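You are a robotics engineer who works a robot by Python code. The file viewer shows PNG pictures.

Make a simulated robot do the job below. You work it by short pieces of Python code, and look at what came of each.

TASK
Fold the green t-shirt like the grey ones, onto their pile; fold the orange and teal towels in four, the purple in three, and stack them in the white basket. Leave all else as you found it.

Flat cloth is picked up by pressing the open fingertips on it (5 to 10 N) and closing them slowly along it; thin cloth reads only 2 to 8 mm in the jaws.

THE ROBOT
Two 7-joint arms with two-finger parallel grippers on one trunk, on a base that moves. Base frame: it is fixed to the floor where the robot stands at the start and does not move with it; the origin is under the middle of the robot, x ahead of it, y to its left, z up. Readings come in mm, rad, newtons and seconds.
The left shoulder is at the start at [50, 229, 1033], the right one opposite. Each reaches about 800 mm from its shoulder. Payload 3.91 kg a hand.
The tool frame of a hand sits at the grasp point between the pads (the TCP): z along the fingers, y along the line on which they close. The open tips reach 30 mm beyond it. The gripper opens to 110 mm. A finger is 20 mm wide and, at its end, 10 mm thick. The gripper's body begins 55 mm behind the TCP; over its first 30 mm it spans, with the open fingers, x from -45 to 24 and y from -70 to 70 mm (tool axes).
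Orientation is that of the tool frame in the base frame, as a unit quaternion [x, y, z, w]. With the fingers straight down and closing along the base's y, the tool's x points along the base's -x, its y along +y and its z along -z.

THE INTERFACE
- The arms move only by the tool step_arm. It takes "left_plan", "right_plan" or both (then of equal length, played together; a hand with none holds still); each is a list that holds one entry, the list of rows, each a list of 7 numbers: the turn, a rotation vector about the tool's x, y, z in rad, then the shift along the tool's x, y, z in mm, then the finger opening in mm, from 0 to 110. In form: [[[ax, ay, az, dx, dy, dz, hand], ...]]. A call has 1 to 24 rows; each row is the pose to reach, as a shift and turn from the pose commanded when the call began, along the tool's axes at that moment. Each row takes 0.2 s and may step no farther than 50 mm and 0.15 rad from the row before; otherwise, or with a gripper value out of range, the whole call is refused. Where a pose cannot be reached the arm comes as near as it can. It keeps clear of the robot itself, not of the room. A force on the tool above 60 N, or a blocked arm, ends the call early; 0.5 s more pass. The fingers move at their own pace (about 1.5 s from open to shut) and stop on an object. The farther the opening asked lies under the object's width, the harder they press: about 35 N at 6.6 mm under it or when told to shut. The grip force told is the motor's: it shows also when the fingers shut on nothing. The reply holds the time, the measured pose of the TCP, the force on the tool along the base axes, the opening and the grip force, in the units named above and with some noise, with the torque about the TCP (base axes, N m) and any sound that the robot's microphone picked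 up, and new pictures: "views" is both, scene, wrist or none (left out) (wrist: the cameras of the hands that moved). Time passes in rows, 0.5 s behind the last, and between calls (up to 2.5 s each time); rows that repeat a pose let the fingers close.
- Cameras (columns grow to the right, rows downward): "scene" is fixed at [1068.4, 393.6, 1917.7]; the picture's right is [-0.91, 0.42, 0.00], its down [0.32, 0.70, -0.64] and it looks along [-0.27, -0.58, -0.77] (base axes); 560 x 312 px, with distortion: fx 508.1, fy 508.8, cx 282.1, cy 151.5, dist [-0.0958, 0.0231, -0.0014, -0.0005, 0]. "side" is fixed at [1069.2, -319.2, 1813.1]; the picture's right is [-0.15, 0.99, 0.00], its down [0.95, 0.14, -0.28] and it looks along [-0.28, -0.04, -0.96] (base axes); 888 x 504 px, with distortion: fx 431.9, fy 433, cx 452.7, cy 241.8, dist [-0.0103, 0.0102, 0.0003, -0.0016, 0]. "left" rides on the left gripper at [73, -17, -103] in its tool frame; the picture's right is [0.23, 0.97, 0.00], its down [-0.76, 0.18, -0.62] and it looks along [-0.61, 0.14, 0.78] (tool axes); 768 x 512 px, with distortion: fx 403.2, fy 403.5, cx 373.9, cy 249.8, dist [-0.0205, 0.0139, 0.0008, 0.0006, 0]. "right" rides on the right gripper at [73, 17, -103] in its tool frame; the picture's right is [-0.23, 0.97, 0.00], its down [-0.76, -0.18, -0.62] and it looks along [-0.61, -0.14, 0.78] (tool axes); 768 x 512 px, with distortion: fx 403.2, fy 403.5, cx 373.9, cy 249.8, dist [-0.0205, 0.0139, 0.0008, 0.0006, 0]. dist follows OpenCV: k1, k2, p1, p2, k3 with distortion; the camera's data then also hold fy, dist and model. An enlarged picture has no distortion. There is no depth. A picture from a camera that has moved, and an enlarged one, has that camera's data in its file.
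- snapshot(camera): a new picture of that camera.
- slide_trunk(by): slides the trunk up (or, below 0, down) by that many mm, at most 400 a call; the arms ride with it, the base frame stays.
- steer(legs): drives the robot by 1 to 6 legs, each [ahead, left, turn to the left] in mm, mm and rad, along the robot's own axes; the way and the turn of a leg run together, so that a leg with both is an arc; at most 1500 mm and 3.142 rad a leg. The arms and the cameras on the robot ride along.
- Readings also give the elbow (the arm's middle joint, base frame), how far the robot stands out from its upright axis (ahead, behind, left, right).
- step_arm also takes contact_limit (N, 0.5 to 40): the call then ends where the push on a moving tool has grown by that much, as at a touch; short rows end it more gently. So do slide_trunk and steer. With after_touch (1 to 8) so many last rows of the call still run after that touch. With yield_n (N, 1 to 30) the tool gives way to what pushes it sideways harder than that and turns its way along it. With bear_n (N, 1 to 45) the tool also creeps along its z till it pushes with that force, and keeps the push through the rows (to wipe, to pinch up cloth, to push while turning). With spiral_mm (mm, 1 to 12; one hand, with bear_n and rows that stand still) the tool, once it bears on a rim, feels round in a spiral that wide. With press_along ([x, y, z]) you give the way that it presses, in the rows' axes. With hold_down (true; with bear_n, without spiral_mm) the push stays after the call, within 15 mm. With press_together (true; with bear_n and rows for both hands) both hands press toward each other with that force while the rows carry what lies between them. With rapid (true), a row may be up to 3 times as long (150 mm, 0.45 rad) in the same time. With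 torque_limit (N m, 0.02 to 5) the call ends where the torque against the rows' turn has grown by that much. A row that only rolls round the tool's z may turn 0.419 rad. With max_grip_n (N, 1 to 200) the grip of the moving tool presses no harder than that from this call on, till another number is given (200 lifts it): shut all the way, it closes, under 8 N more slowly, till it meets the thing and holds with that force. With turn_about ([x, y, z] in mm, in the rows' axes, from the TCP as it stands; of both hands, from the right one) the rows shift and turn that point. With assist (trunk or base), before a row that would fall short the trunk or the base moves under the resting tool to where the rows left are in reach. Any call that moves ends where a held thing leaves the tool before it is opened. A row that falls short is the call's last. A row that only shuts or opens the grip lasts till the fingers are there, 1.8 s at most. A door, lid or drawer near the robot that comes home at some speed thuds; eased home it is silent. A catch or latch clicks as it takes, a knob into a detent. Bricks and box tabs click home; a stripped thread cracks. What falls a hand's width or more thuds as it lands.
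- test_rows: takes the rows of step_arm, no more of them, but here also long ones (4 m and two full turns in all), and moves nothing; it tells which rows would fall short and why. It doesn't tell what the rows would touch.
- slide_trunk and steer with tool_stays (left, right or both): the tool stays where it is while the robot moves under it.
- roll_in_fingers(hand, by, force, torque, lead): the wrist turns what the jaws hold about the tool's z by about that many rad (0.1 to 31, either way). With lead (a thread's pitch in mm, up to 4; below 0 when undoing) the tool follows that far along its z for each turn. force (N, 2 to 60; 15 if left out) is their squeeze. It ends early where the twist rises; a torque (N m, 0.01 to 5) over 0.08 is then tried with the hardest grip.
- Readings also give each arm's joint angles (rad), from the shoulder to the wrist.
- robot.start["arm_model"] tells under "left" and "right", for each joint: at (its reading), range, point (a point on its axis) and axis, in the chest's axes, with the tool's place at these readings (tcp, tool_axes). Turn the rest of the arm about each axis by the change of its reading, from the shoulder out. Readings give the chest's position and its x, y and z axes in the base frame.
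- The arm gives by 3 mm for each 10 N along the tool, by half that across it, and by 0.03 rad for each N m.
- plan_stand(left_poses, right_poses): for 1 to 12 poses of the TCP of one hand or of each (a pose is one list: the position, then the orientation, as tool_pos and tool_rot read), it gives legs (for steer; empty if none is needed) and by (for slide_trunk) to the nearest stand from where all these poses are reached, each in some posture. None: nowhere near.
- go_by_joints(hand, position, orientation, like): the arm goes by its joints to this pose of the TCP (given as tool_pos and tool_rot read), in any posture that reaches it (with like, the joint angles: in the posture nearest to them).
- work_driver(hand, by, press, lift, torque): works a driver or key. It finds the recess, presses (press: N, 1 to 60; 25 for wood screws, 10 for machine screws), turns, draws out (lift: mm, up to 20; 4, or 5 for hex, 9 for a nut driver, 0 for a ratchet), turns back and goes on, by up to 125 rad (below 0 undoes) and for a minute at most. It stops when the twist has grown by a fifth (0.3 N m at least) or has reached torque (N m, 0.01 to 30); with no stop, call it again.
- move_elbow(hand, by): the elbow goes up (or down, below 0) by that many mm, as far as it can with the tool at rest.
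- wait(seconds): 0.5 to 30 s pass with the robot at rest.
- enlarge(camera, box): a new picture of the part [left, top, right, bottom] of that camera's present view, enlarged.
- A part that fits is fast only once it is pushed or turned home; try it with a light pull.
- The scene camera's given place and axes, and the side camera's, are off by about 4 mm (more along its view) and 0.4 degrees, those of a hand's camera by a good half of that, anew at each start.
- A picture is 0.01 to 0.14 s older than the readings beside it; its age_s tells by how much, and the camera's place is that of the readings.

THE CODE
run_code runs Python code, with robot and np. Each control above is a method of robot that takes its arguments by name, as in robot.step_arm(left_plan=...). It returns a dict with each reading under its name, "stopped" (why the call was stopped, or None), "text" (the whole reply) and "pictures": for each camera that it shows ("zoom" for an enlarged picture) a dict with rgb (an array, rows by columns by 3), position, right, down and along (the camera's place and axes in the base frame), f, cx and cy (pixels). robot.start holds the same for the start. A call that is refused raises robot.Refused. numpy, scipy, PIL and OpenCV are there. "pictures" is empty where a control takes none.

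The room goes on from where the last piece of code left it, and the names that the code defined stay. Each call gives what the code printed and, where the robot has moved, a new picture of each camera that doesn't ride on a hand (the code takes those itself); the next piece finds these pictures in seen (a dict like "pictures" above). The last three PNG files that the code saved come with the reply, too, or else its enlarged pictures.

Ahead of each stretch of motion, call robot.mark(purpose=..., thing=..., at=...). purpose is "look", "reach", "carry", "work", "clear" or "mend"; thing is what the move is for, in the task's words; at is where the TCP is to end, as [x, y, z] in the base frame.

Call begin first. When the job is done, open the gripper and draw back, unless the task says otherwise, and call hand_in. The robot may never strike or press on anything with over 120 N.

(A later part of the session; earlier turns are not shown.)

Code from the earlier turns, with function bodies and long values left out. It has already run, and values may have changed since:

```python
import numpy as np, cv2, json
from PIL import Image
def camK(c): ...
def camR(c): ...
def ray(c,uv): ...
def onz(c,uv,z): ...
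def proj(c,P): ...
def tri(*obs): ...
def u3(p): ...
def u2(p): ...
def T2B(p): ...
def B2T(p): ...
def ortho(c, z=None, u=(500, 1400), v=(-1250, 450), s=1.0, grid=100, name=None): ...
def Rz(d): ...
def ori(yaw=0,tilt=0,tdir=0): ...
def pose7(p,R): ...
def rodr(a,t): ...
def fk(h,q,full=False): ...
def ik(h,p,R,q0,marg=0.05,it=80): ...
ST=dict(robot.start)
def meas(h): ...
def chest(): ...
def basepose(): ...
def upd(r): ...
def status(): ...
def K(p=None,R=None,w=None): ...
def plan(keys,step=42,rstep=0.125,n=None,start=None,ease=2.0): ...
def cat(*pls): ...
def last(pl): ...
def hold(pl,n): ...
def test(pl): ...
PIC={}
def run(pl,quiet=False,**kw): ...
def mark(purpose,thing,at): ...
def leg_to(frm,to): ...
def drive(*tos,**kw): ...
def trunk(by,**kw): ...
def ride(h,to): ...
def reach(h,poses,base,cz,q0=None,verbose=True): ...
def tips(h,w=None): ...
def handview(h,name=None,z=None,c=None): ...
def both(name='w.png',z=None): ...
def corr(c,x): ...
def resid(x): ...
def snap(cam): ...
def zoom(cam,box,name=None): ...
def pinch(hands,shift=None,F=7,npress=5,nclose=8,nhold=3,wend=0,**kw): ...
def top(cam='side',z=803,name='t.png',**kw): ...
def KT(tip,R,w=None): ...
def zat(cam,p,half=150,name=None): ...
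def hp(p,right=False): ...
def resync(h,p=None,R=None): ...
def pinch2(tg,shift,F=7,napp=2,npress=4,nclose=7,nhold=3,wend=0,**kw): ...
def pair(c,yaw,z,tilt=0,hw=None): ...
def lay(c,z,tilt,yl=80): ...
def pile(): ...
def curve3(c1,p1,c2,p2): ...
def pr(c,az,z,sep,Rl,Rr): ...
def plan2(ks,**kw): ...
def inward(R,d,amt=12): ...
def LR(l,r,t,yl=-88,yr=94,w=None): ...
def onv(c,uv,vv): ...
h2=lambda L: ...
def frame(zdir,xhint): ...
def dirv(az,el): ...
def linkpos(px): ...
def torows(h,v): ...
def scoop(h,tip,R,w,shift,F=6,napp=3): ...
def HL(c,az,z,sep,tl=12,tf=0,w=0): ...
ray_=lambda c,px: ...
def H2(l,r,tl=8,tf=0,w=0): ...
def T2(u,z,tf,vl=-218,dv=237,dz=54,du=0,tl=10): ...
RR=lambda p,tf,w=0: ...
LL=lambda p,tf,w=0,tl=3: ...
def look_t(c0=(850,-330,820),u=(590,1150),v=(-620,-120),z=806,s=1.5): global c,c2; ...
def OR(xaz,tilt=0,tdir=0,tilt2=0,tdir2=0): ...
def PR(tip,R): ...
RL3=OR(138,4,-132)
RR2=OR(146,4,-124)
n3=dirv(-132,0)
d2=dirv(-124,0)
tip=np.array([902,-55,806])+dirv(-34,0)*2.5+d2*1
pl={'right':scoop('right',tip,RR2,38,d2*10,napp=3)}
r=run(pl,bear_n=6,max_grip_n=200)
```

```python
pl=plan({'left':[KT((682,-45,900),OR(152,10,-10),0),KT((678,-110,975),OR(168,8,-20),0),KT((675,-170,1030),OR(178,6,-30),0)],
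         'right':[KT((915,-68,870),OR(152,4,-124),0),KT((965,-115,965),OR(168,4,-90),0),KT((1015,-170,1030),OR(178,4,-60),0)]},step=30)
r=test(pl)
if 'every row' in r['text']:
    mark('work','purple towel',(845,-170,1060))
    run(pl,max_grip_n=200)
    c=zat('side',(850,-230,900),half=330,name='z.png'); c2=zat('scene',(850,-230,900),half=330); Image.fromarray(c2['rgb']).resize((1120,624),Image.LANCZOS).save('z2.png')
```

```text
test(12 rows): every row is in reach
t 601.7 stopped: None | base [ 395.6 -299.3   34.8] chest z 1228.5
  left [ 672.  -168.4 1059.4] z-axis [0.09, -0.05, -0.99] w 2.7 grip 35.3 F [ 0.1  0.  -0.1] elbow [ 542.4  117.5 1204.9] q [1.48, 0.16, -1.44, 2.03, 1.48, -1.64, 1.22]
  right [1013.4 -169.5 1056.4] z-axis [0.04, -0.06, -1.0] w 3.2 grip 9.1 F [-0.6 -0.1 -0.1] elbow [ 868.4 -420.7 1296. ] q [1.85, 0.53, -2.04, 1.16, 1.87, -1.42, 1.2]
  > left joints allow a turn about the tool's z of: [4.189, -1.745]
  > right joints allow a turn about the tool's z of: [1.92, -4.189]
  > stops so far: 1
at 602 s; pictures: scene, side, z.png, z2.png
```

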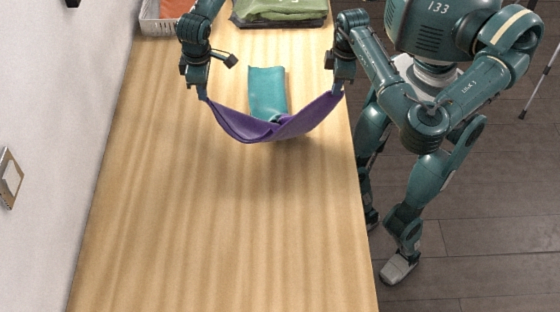

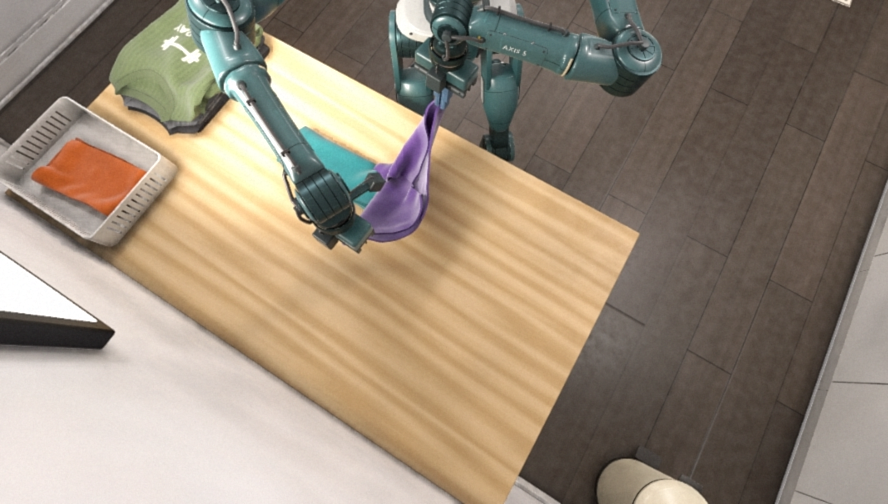

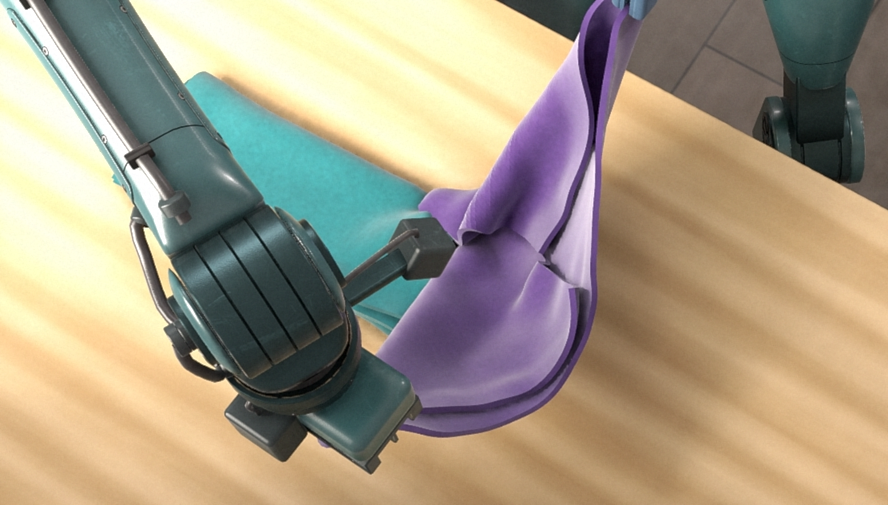

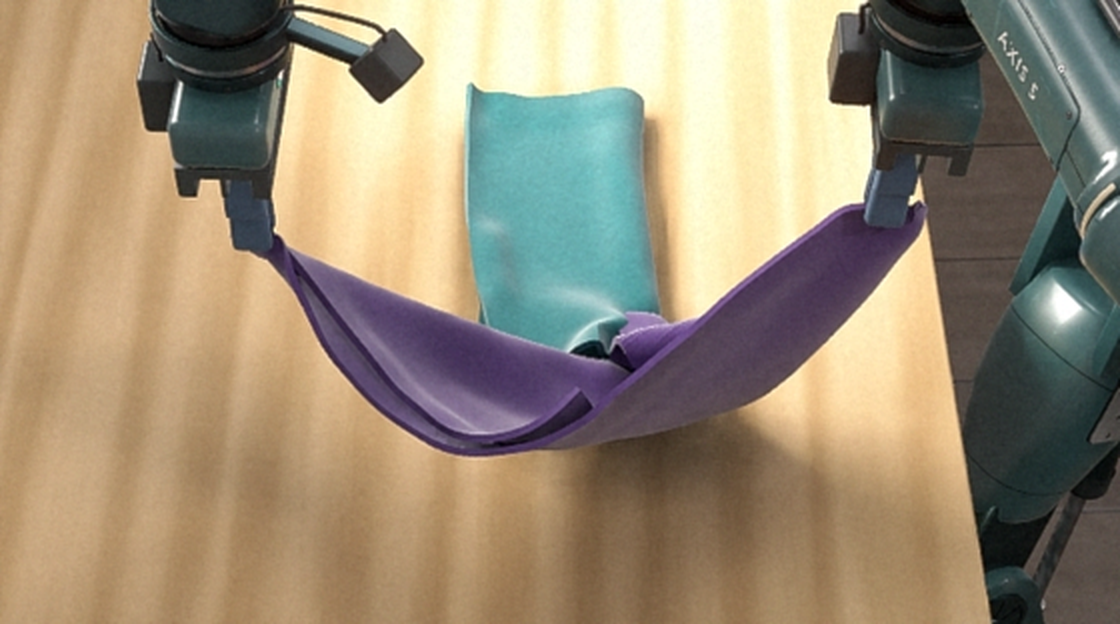

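```python
pl=plan({'left':[KT((662,-212,1066),OR(180,3,-60),0)],'right':[KT((1075,-212,1070),OR(180,2,0),0)]},step=18)
r=test(pl)
if 'every row' in r['text']:
    mark('work','purple towel',(868,-290,1098))
    run(pl,max_grip_n=200,quiet=True)
    drive((396,-375,35))
    c=zat('side',(850,-280,920),half=330,name='z.png'); c2=zat('scene',(860,-280,930),half=330); Image.fromarray(c2['rgb']).resize((1120,624),Image.LANCZOS).save('z2.png')
```

```text
test(7 rows): every row is in reach
t 606.1 stopped: None | base [ 395.6 -374.    34.9] chest z 1229.0
  left [ 660.5 -285.6 1095.2] z-axis [0.03, -0.04, -1.0] w 2.7 grip 34.8 F [0.2 0.4 0.1] elbow [ 570.1    4.5 1226. ] q [1.55, 0.0, -1.37, 1.96, 1.61, -1.72, 1.35]
  right [1073.6 -286.5 1100.1] z-axis [0.03, 0.0, -1.0] w 3.2 grip 8.9 F [-0.4  0.   0. ] elbow [ 868.7 -512.5 1301.8] q [1.88, 0.58, -2.02, 0.95, 1.91, -1.48, 0.91]
  > stops so far: 1
at 607 s; pictures: scene, side, z.png, z2.png
```

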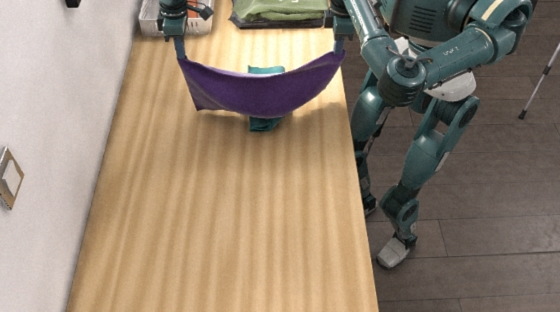

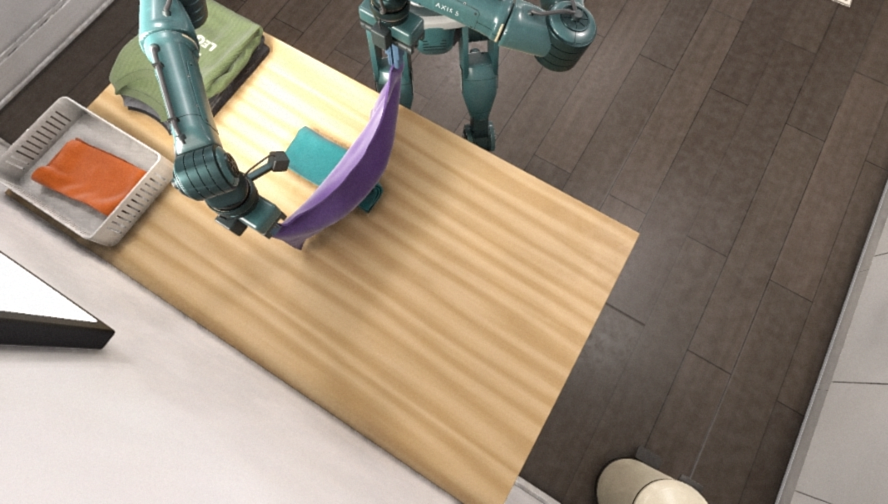

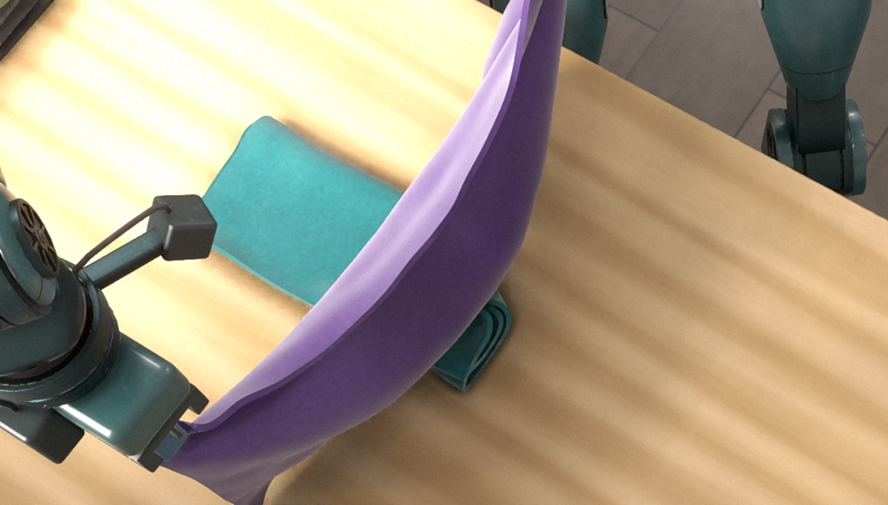

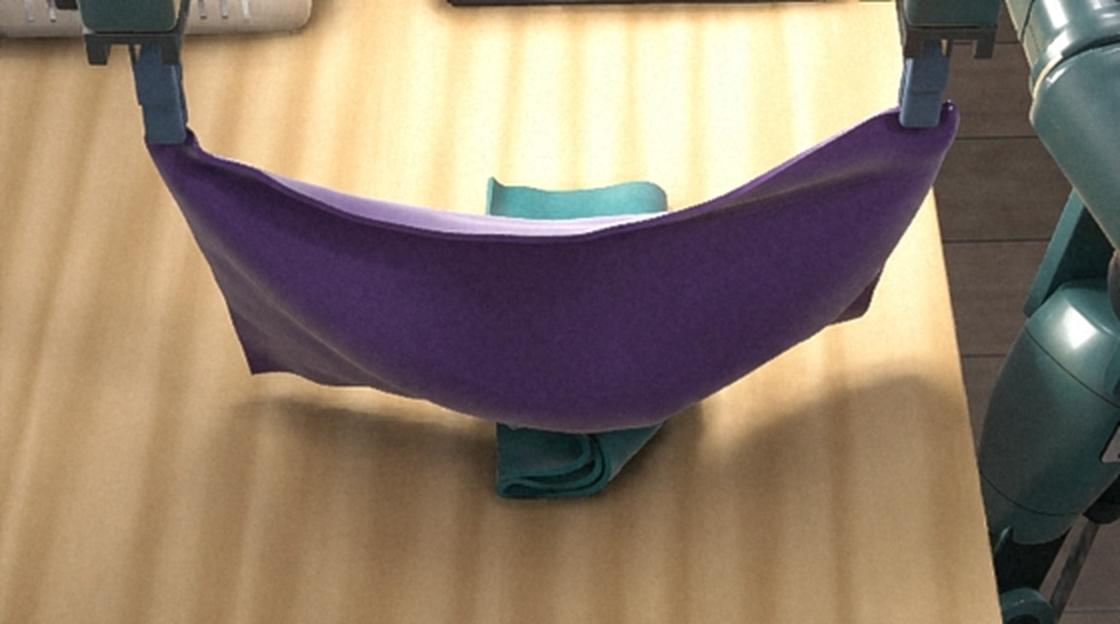

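```python
c=zat('side',(850,-300,850),half=200,name='z.png'); c2=zat('scene',(860,-280,870),half=280); Image.fromarray(c2['rgb']).resize((1120,624),Image.LANCZOS).save('z2.png')
both('w.png')
```

```text
at 609 s; pictures: z.png, z2.png, w.png
```

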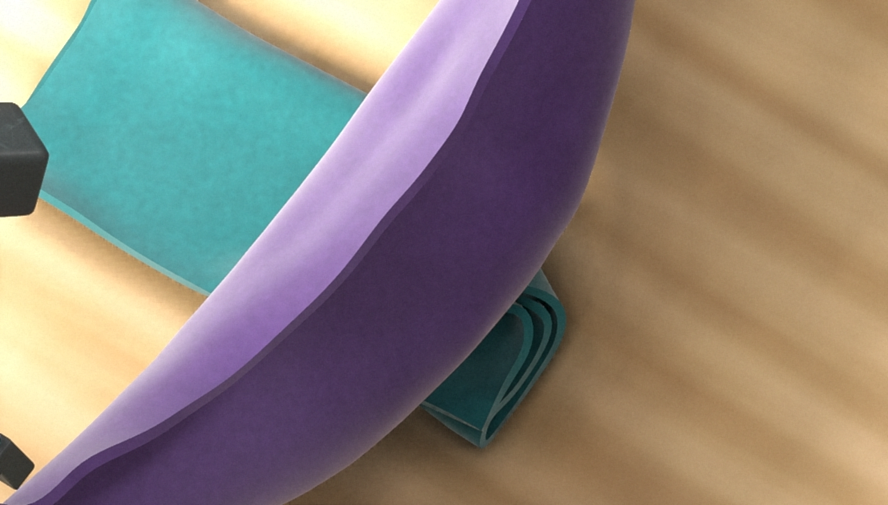

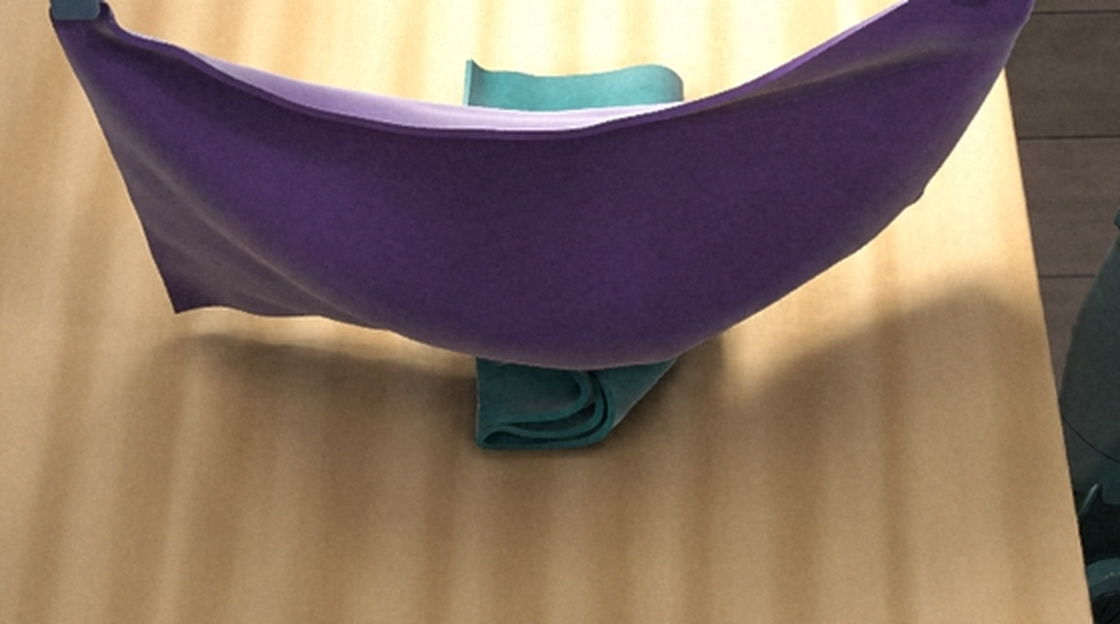

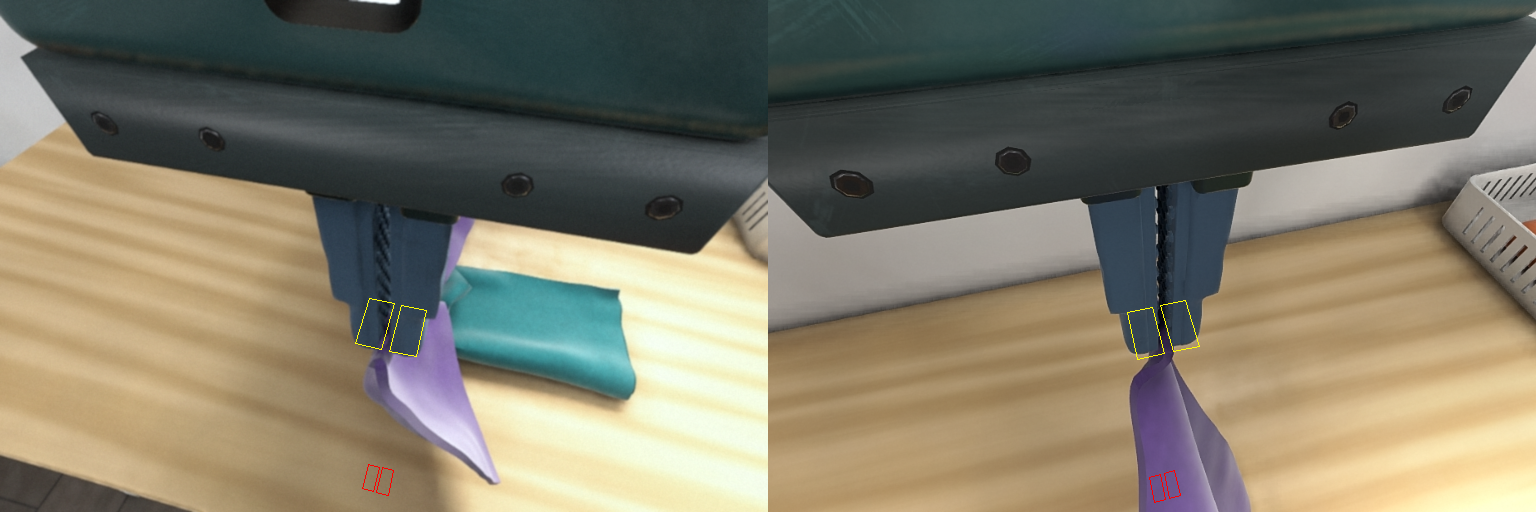

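```python
top_s=[(60,15),(110,20),(200,62),(300,105),(400,128),(520,135),(620,122),(720,100),(820,48),(905,0)]
curve3(c,[(520,5),(468,120),(390,213),(320,303),(230,370),(140,445),(60,490)],c2,[(x/2,y/2) for x,y in top_s])
P,e=tri((PIC['left'],hp((497,484))),(c2,(922/2,197/2))); print('P0',B2T(P),e)
for z in (810,830,850): print('P1 at z',z,B2T(onz(c2,(177/2,312/2),z)))
cs=zat('side',(1000,-280,870),half=220,name='z.png')
L=robot.enlarge(camera='left',box=[120,20,480,260])['pictures']['zoom']; Image.fromarray(L['rgb'][::-1,::-1]).save('w.png')
```

```text
(520, 5) [ 799.  -257.1 1022.4] [0.2, 0.2]
(468, 120) [ 847.1 -248.3 1019.9] [0.3, 0.3]
(390, 213) [ 891.1 -254.5 1012.7] [0.3, 0.3]
(320, 303) [ 934.7 -252.7 1019.9] [0.1, 0.1]
(230, 370) [ 972.5 -264.4 1022.1] [0.3, 0.3]
(140, 445) [1015.8 -259.1 1053.6] [0.1, 0.1]
(60, 490) [1043.9 -265.9 1066.5] [0.0, 0.0]
P0 [ 669.4 -378.7  851.5] [1.2, 1.2]
P1 at z 810 [1066.  -347.4  810. ]
P1 at z 830 [1061.9 -327.2  830. ]
P1 at z 850 [1057.7 -307.   850. ]
at 609 s; pictures: z.png, w.png
```

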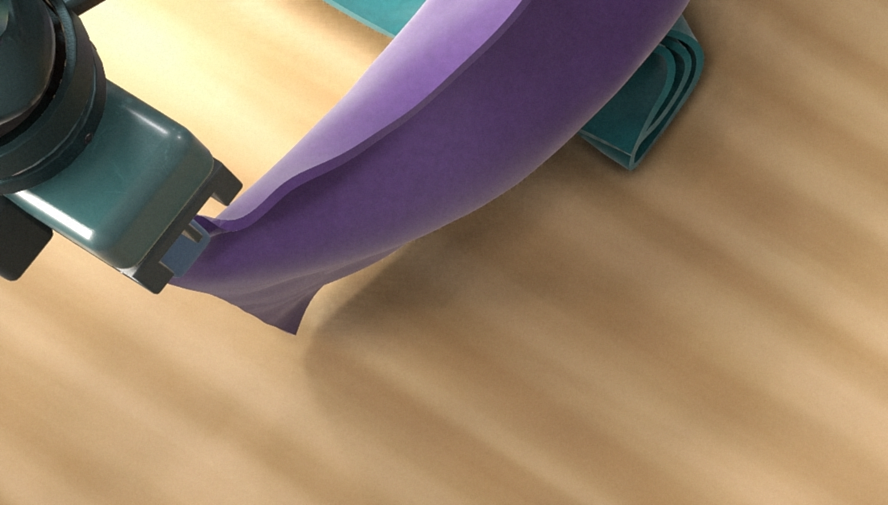

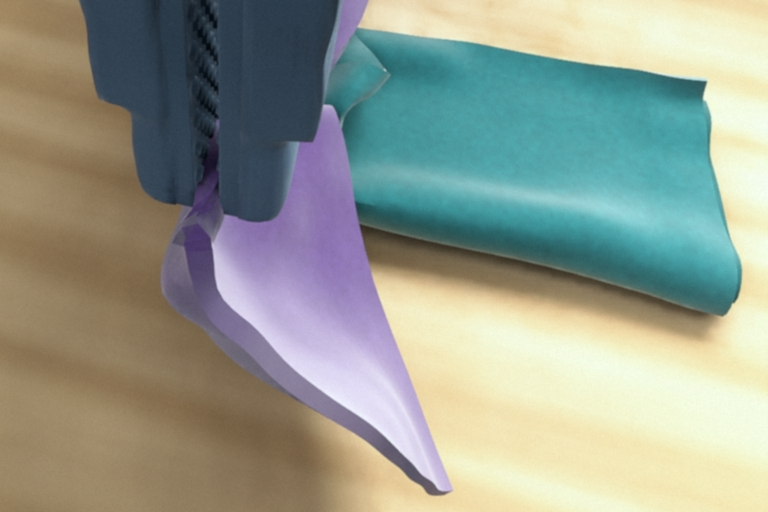

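```python
P,e=tri((cs,(296,333)),(c2,(177/2,312/2))); print('P1',B2T(P),e)
a=ortho(PIC['left'],z=815,u=(700,980),v=(-570,-200),s=2,grid=50); b=ortho(c,z=815,u=(700,980),v=(-570,-200),s=2,grid=50); Image.fromarray(np.hstack([a,b])).save('t.png')
c3=zat('scene',(850,-270,840),half=120); Image.fromarray(c3['rgb']).resize((1120,624),Image.LANCZOS).save('z2.png')
c4=zat('side',(850,-270,840),half=120,name='z.png')
```

```text
P1 [1066.1 -343.5  813.4] [0.9, 0.9]
at 609 s; pictures: t.png, z2.png, z.png
```

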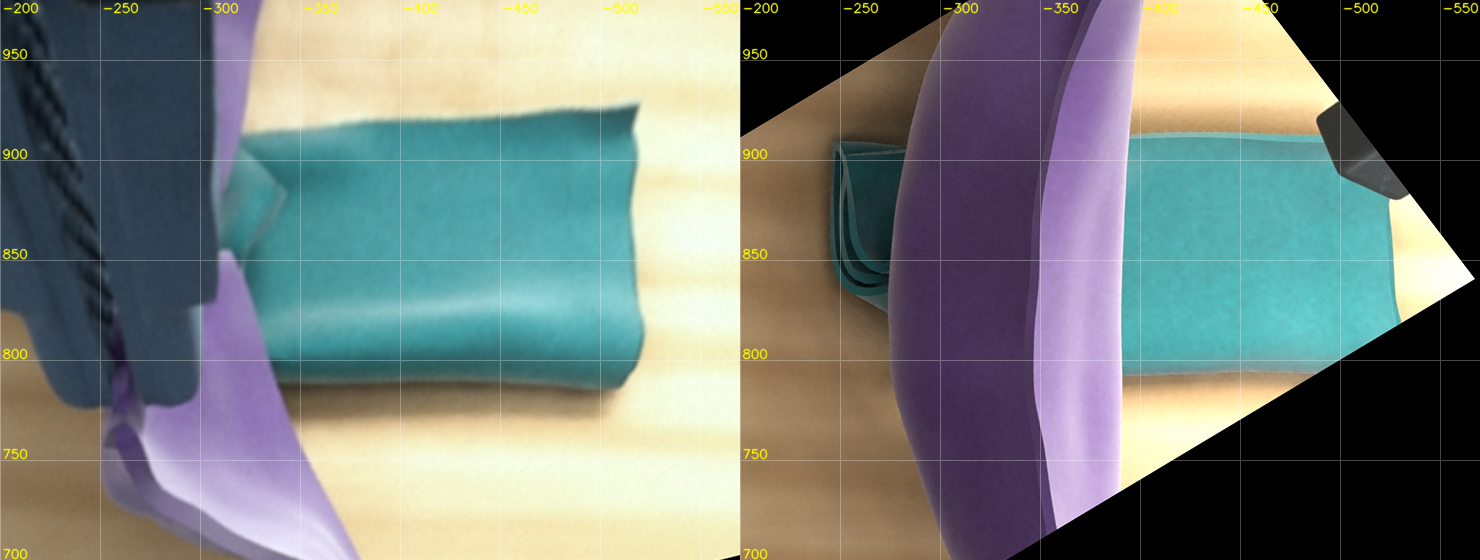

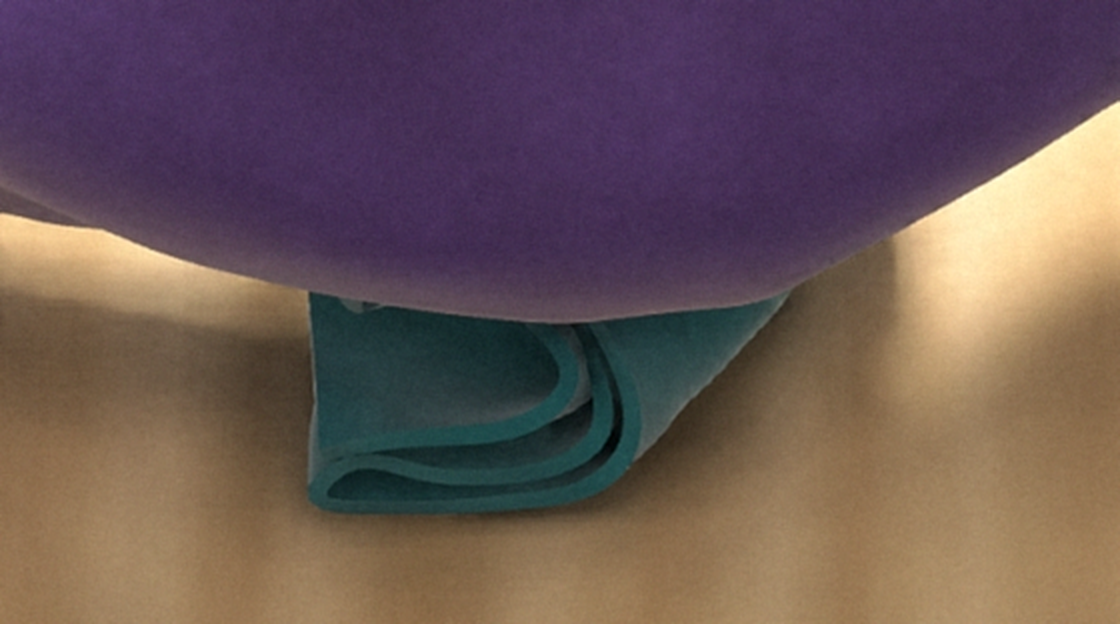

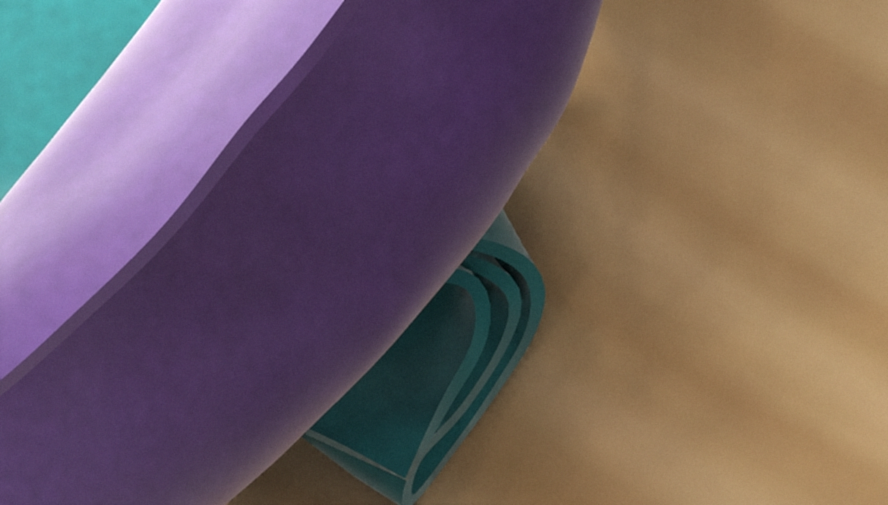

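```python
mark('work','purple towel',(885,-286,1125))
drive((396,-535,35),tool_stays='both')
pl=plan({'left':[KT((666,-284,1098),OR(180,4,0),0)],'right':[KT((1101,-284,1104),OR(180,2,0),0)]},step=10,ease=1.5)
r=test(pl)
if 'every row' in r['text']:
    run(pl,max_grip_n=200)
def look3(p=(850,-280,850),hs=200,hc=260):
    global c,c2
    c=zat('side',p,half=hs,name='z.png'); c2=zat('scene',p,half=hc); Image.fromarray(c2['rgb']).resize((1120,624),Image.LANCZOS).save('z2.png'); both('w.png')
look3()
```

```text
t 611.8 stopped: None | base [ 395.6 -460.6   35. ] chest z 1229.3
  left [ 659.8 -284.3 1095.2] z-axis [0.03, -0.05, -1.0] w 2.7 grip 35.4 F [ 0.1  0.3 -0.1] elbow [ 517.2  -16.4 1217.8] q [1.52, 0.27, -1.33, 2.03, 1.62, -1.74, 1.15]
  right [1072.9 -284.3 1099.7] z-axis [0.03, 0.0, -1.0] w 3.2 grip 9.1 F [-0.9 -0.3  0. ] elbow [ 845.6 -488.6 1276.9] q [1.75, 0.23, -1.95, 0.45, 1.92, -1.56, 0.8]
  > stops so far: 1
  > cut short: leg 1
test(6 rows): right hand would fall short: row 3, 4, 5, 6 (row 3: the arm is stretched; short by 8.0 mm and 0.0 rad; no clear posture reaches the last pose from here; it does with the base 100.0 mm ahead and 0.0 to the left; it does with the tool turned by [0.209, -0.489, 0.017] rad about the base axes; with assist the robot looks for a place from which the rows are in reach)
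at 613 s; pictures: scene, side, z.png, z2.png, w.png
```

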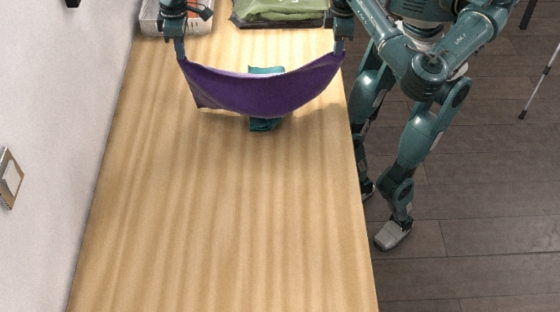

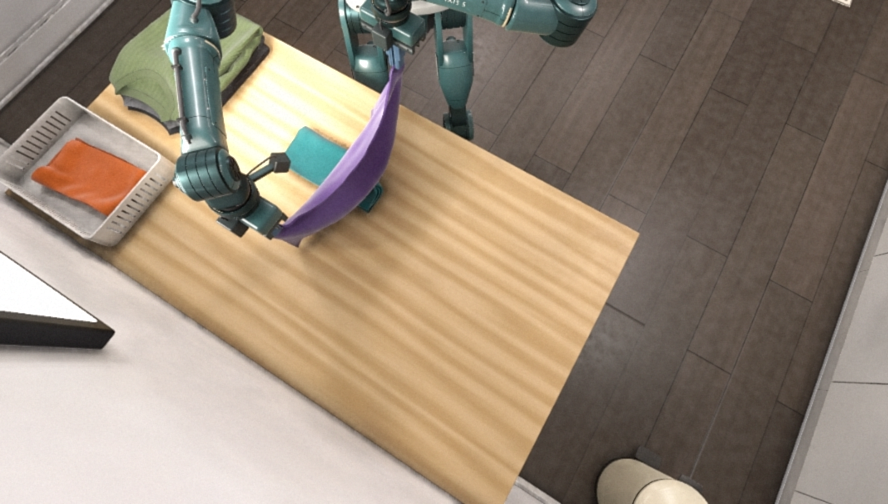

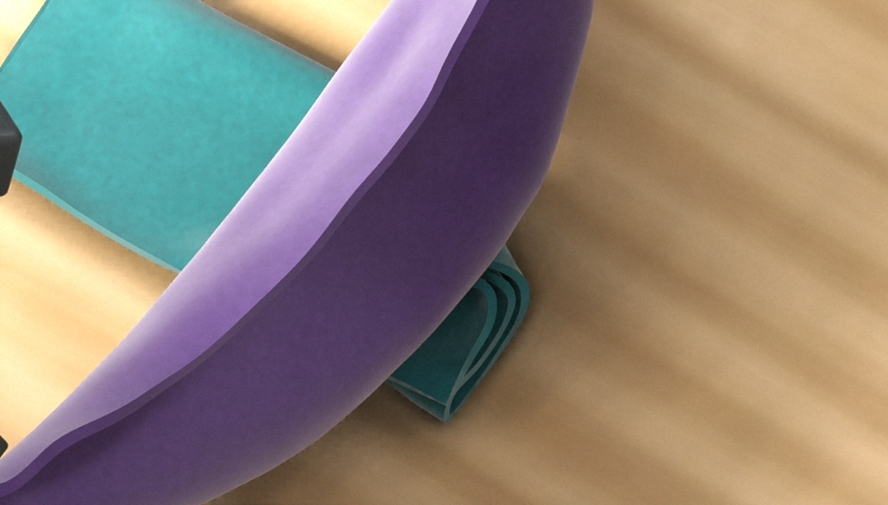

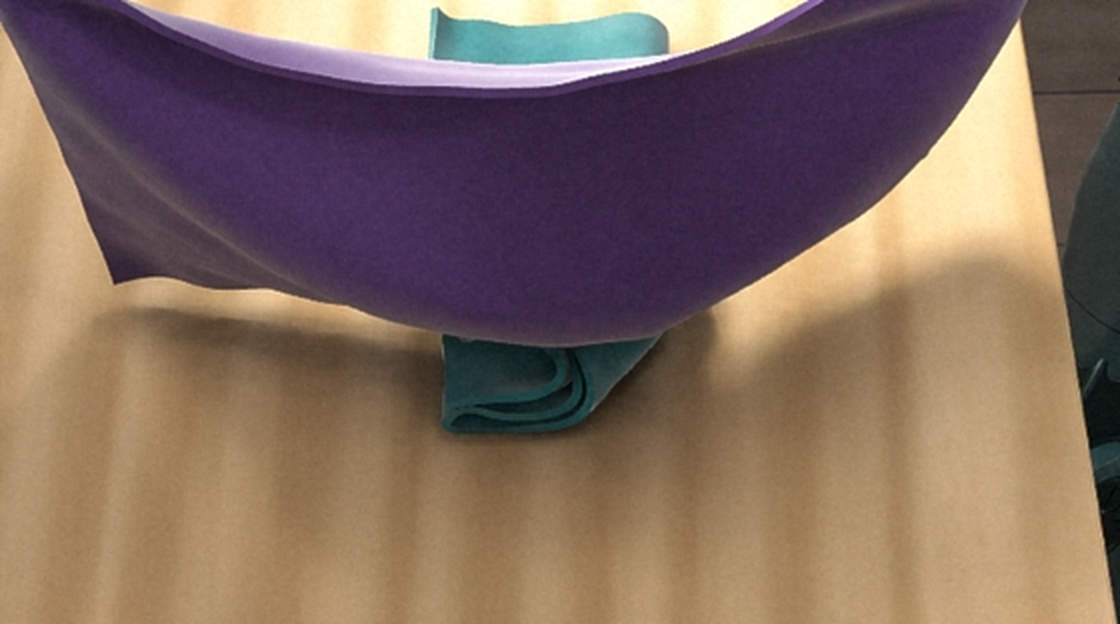

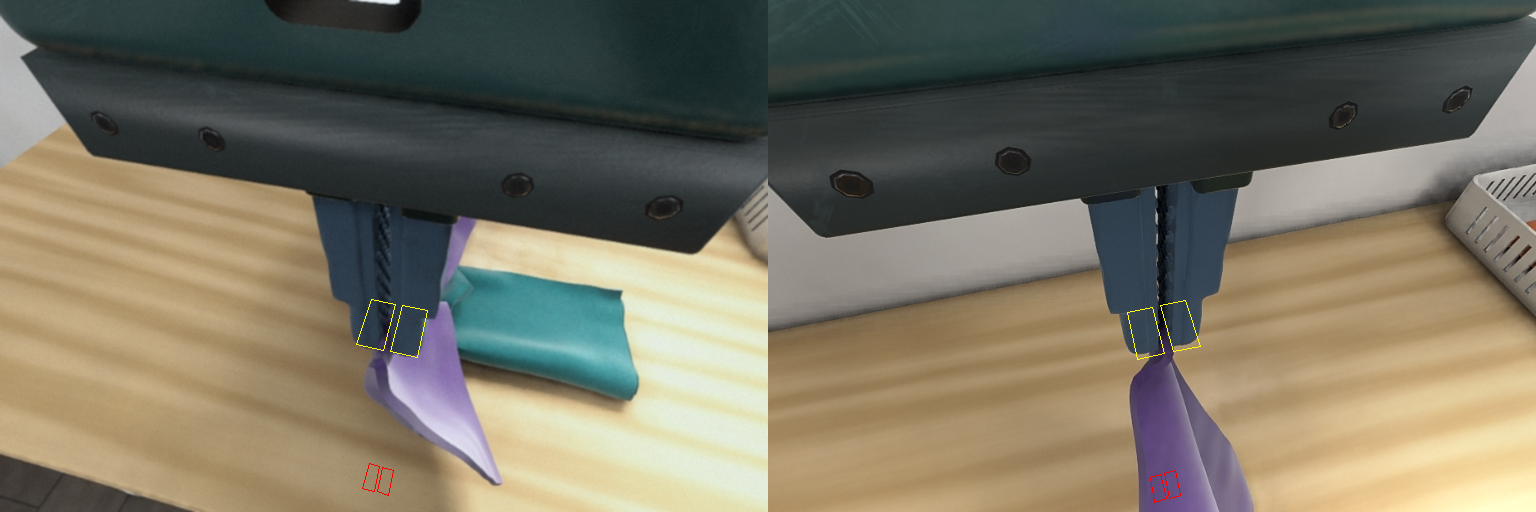

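```python
pl=plan({'left':[KT((666,-284,1096),OR(180,4,0),0)],'right':[KT((1098,-284,1102),OR(180,14,0,12,90),0)]},step=10,ease=1.5)
r=test(pl)
if 'every row' in r['text']:
    mark('work','purple towel',(880,-286,1128))
    run(pl,max_grip_n=200)
    look3()
```

```text
test(6 rows): every row is in reach
t 614.6 stopped: None | base [ 395.7 -460.2   35. ] chest z 1230.6
  left [ 664.2 -283.9 1126.4] z-axis [0.07, -0.0, -1.0] w 2.7 grip 35.3 F [ 0.5  0.2 -0.2] elbow [ 518.4  -20.3 1256.2] q [1.64, 0.26, -1.34, 2.02, 1.68, -1.73, 1.16]
  right [1090.9 -289.9 1130.3] z-axis [0.24, 0.2, -0.95] w 3.1 grip 8.8 F [-0.7  0.2 -0.2] elbow [ 864.9 -568.3 1306.2] q [1.87, 0.49, -1.93, 0.91, 1.82, -1.26, 1.0]
  > left joints allow a turn about the tool's z of: [4.189, -2.618]
  > right joints allow a turn about the tool's z of: [2.094, -4.014]
  > stops so far: 1
at 616 s; pictures: scene, side, z.png, z2.png, w.png
```

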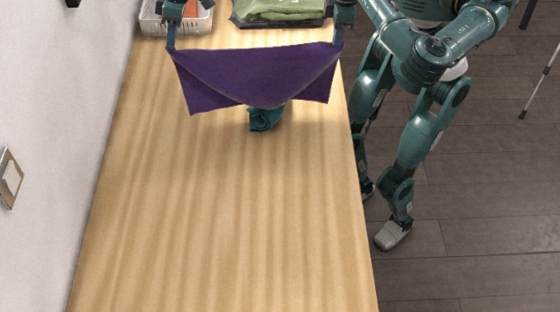

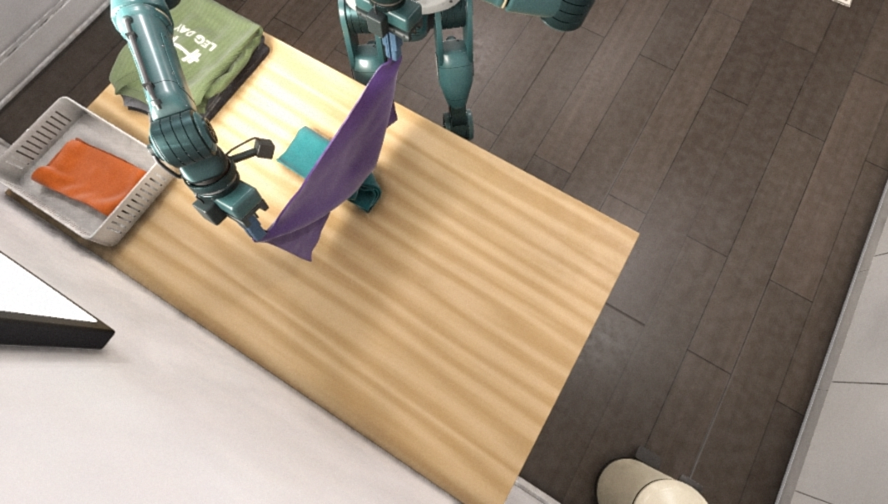

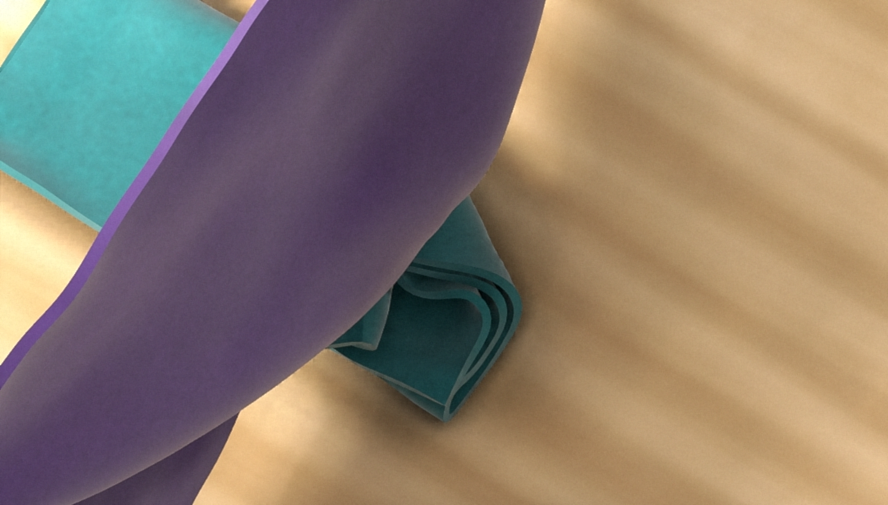

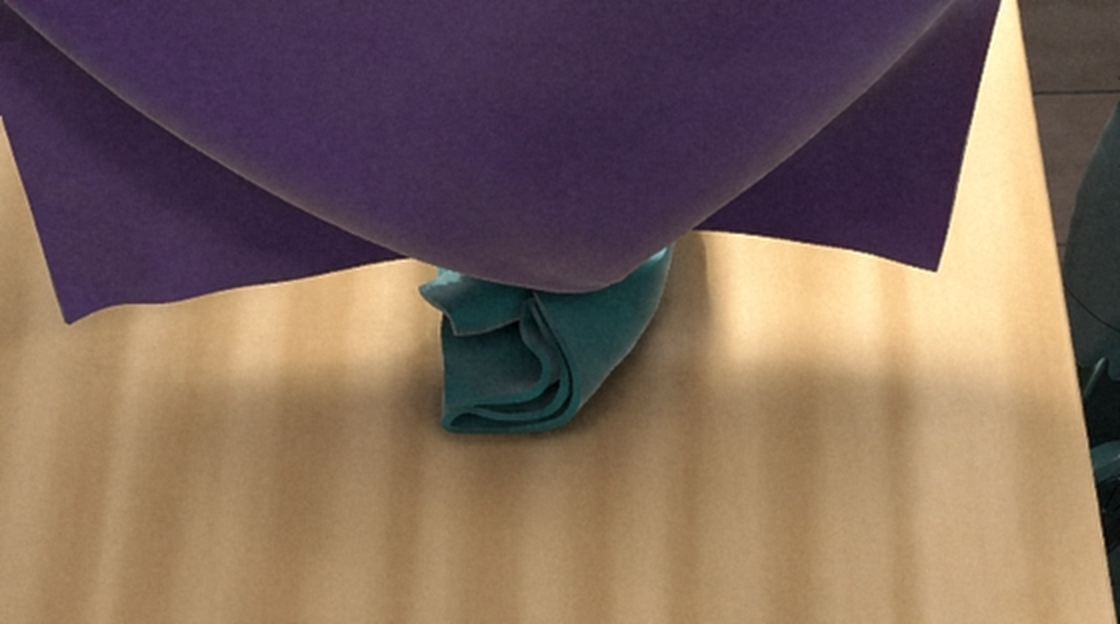

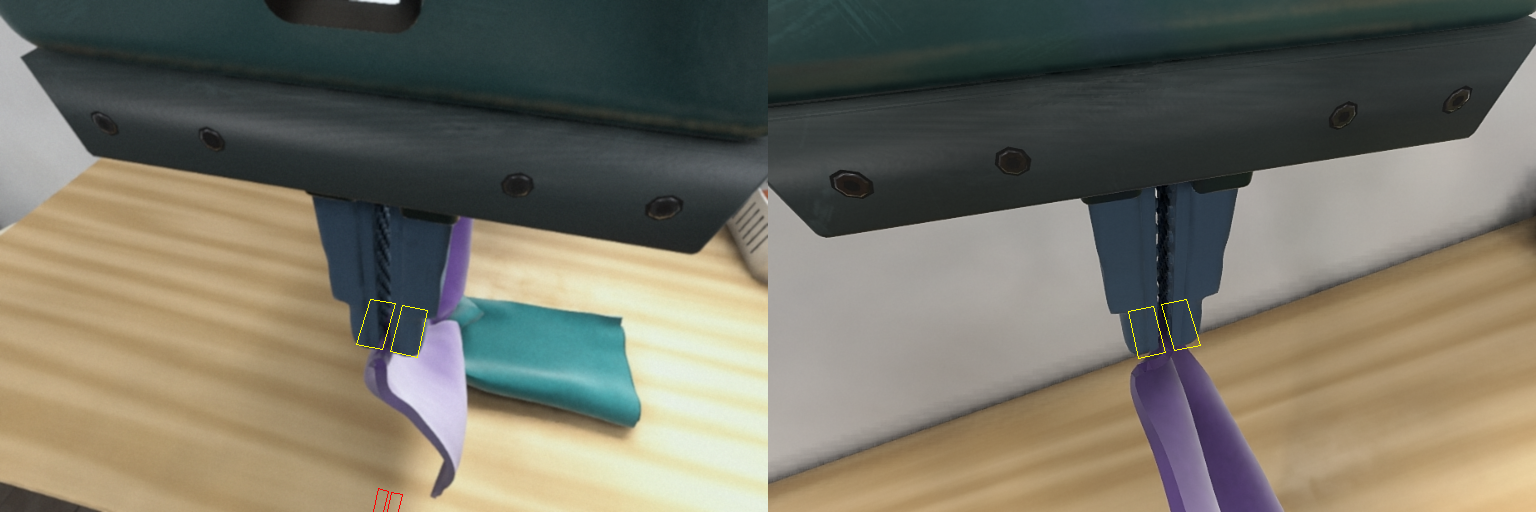

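```python
c3=zat('scene',(850,-285,845),half=110); Image.fromarray(c3['rgb']).resize((1120,624),Image.LANCZOS).save('z2.png')
c4=zat('side',(850,-290,845),half=105,name='z.png')
L=robot.enlarge(camera='left',box=[225,110,390,220])['pictures']['zoom']; Image.fromarray(L['rgb'][::-1,::-1]).save('w.png')
cs=snap('side'); cn=snap('scene')
print(B2T(tri((cs,(310,260)),(cn,(190,115)))[0]),B2T(tri((cs,(396,120)),(cn,(328,102)))[0]))
```

```text
[1079.6 -286.5  844.4] [ 670.8 -314.5  853. ]
at 618 s; pictures: z2.png, z.png, w.png
```

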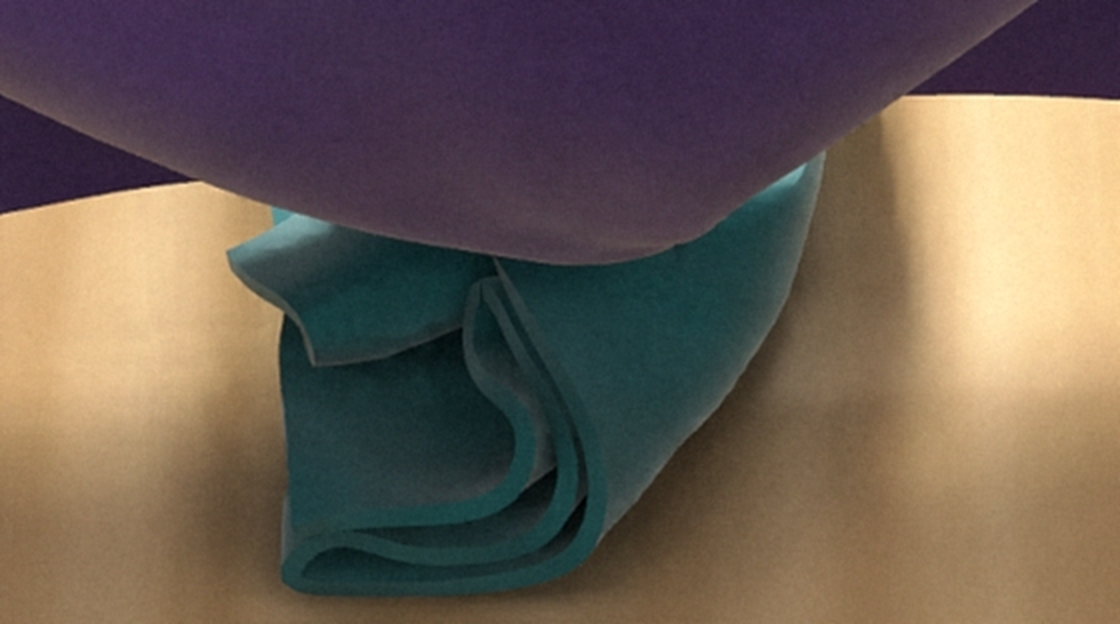

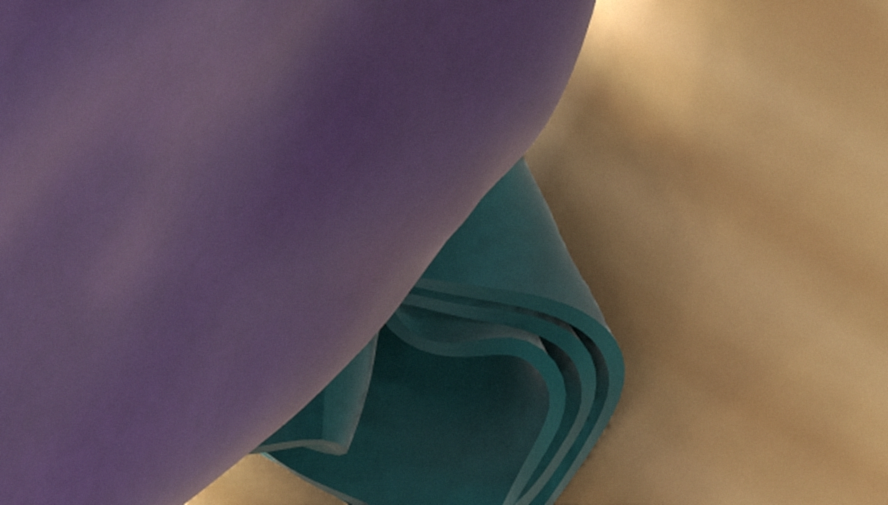

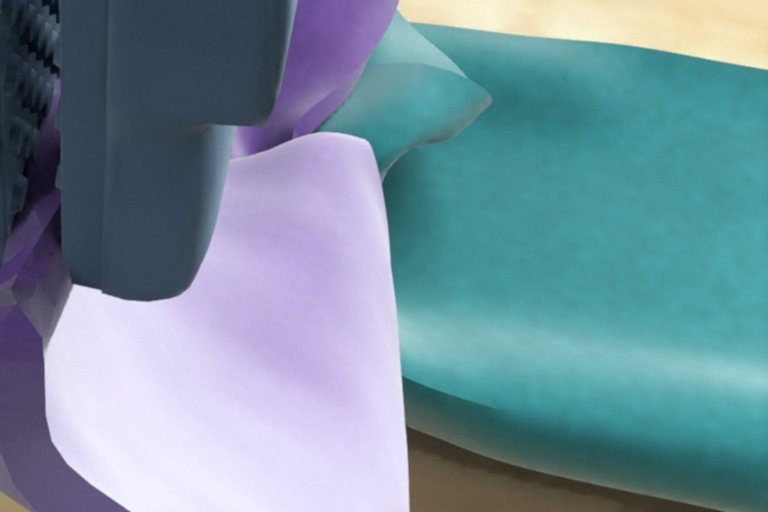

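```python
def LP(V,z,xr=180,lu=14,lv=12,ll=0): return (KT((664,V,z-3),OR(180,3,0,ll,90),0),KT((1095,V,z+2),OR(xr,lu,0,lv,90),0))
pl=plan2([LP(-266,1085),LP(-282,1048,182,15,13),LP(-325,1018,188,17,16),LP(-374,982,195,20,20)],step=16,ease=2)
r=test(pl)
if 'every row' in r['text']:
    mark('work','purple towel',(880,-374,1010))
    run(pl,max_grip_n=200)
    look3(p=(870,-330,850),hs=330,hc=300)
```

```text
test(14 rows): every row is in reach
t 621.4 stopped: None | base [ 395.7 -460.3   35. ] chest z 1229.3
  left [ 663.5 -374.  1009. ] z-axis [0.06, -0.0, -1.0] w 2.7 grip 34.8 F [0.4 0.3 0. ] elbow [ 569.2  -84.9 1189.1] q [1.44, -0.0, -1.58, 1.96, 1.39, -1.6, 1.36]
  right [1085.7 -383.7 1010.4] z-axis [0.32, 0.33, -0.89] w 3.1 grip 8.7 F [-0.5 -0.   0.2] elbow [ 868.9 -690.2 1259. ] q [1.76, 0.9, -2.02, 1.4, 1.57, -0.84, 0.89]
  > left joints allow a turn about the tool's z of: [4.363, -1.745]
  > right joints allow a turn about the tool's z of: [2.094, -3.84]
  > stops so far: 1
at 622 s; pictures: scene, side, z.png, z2.png, w.png
```

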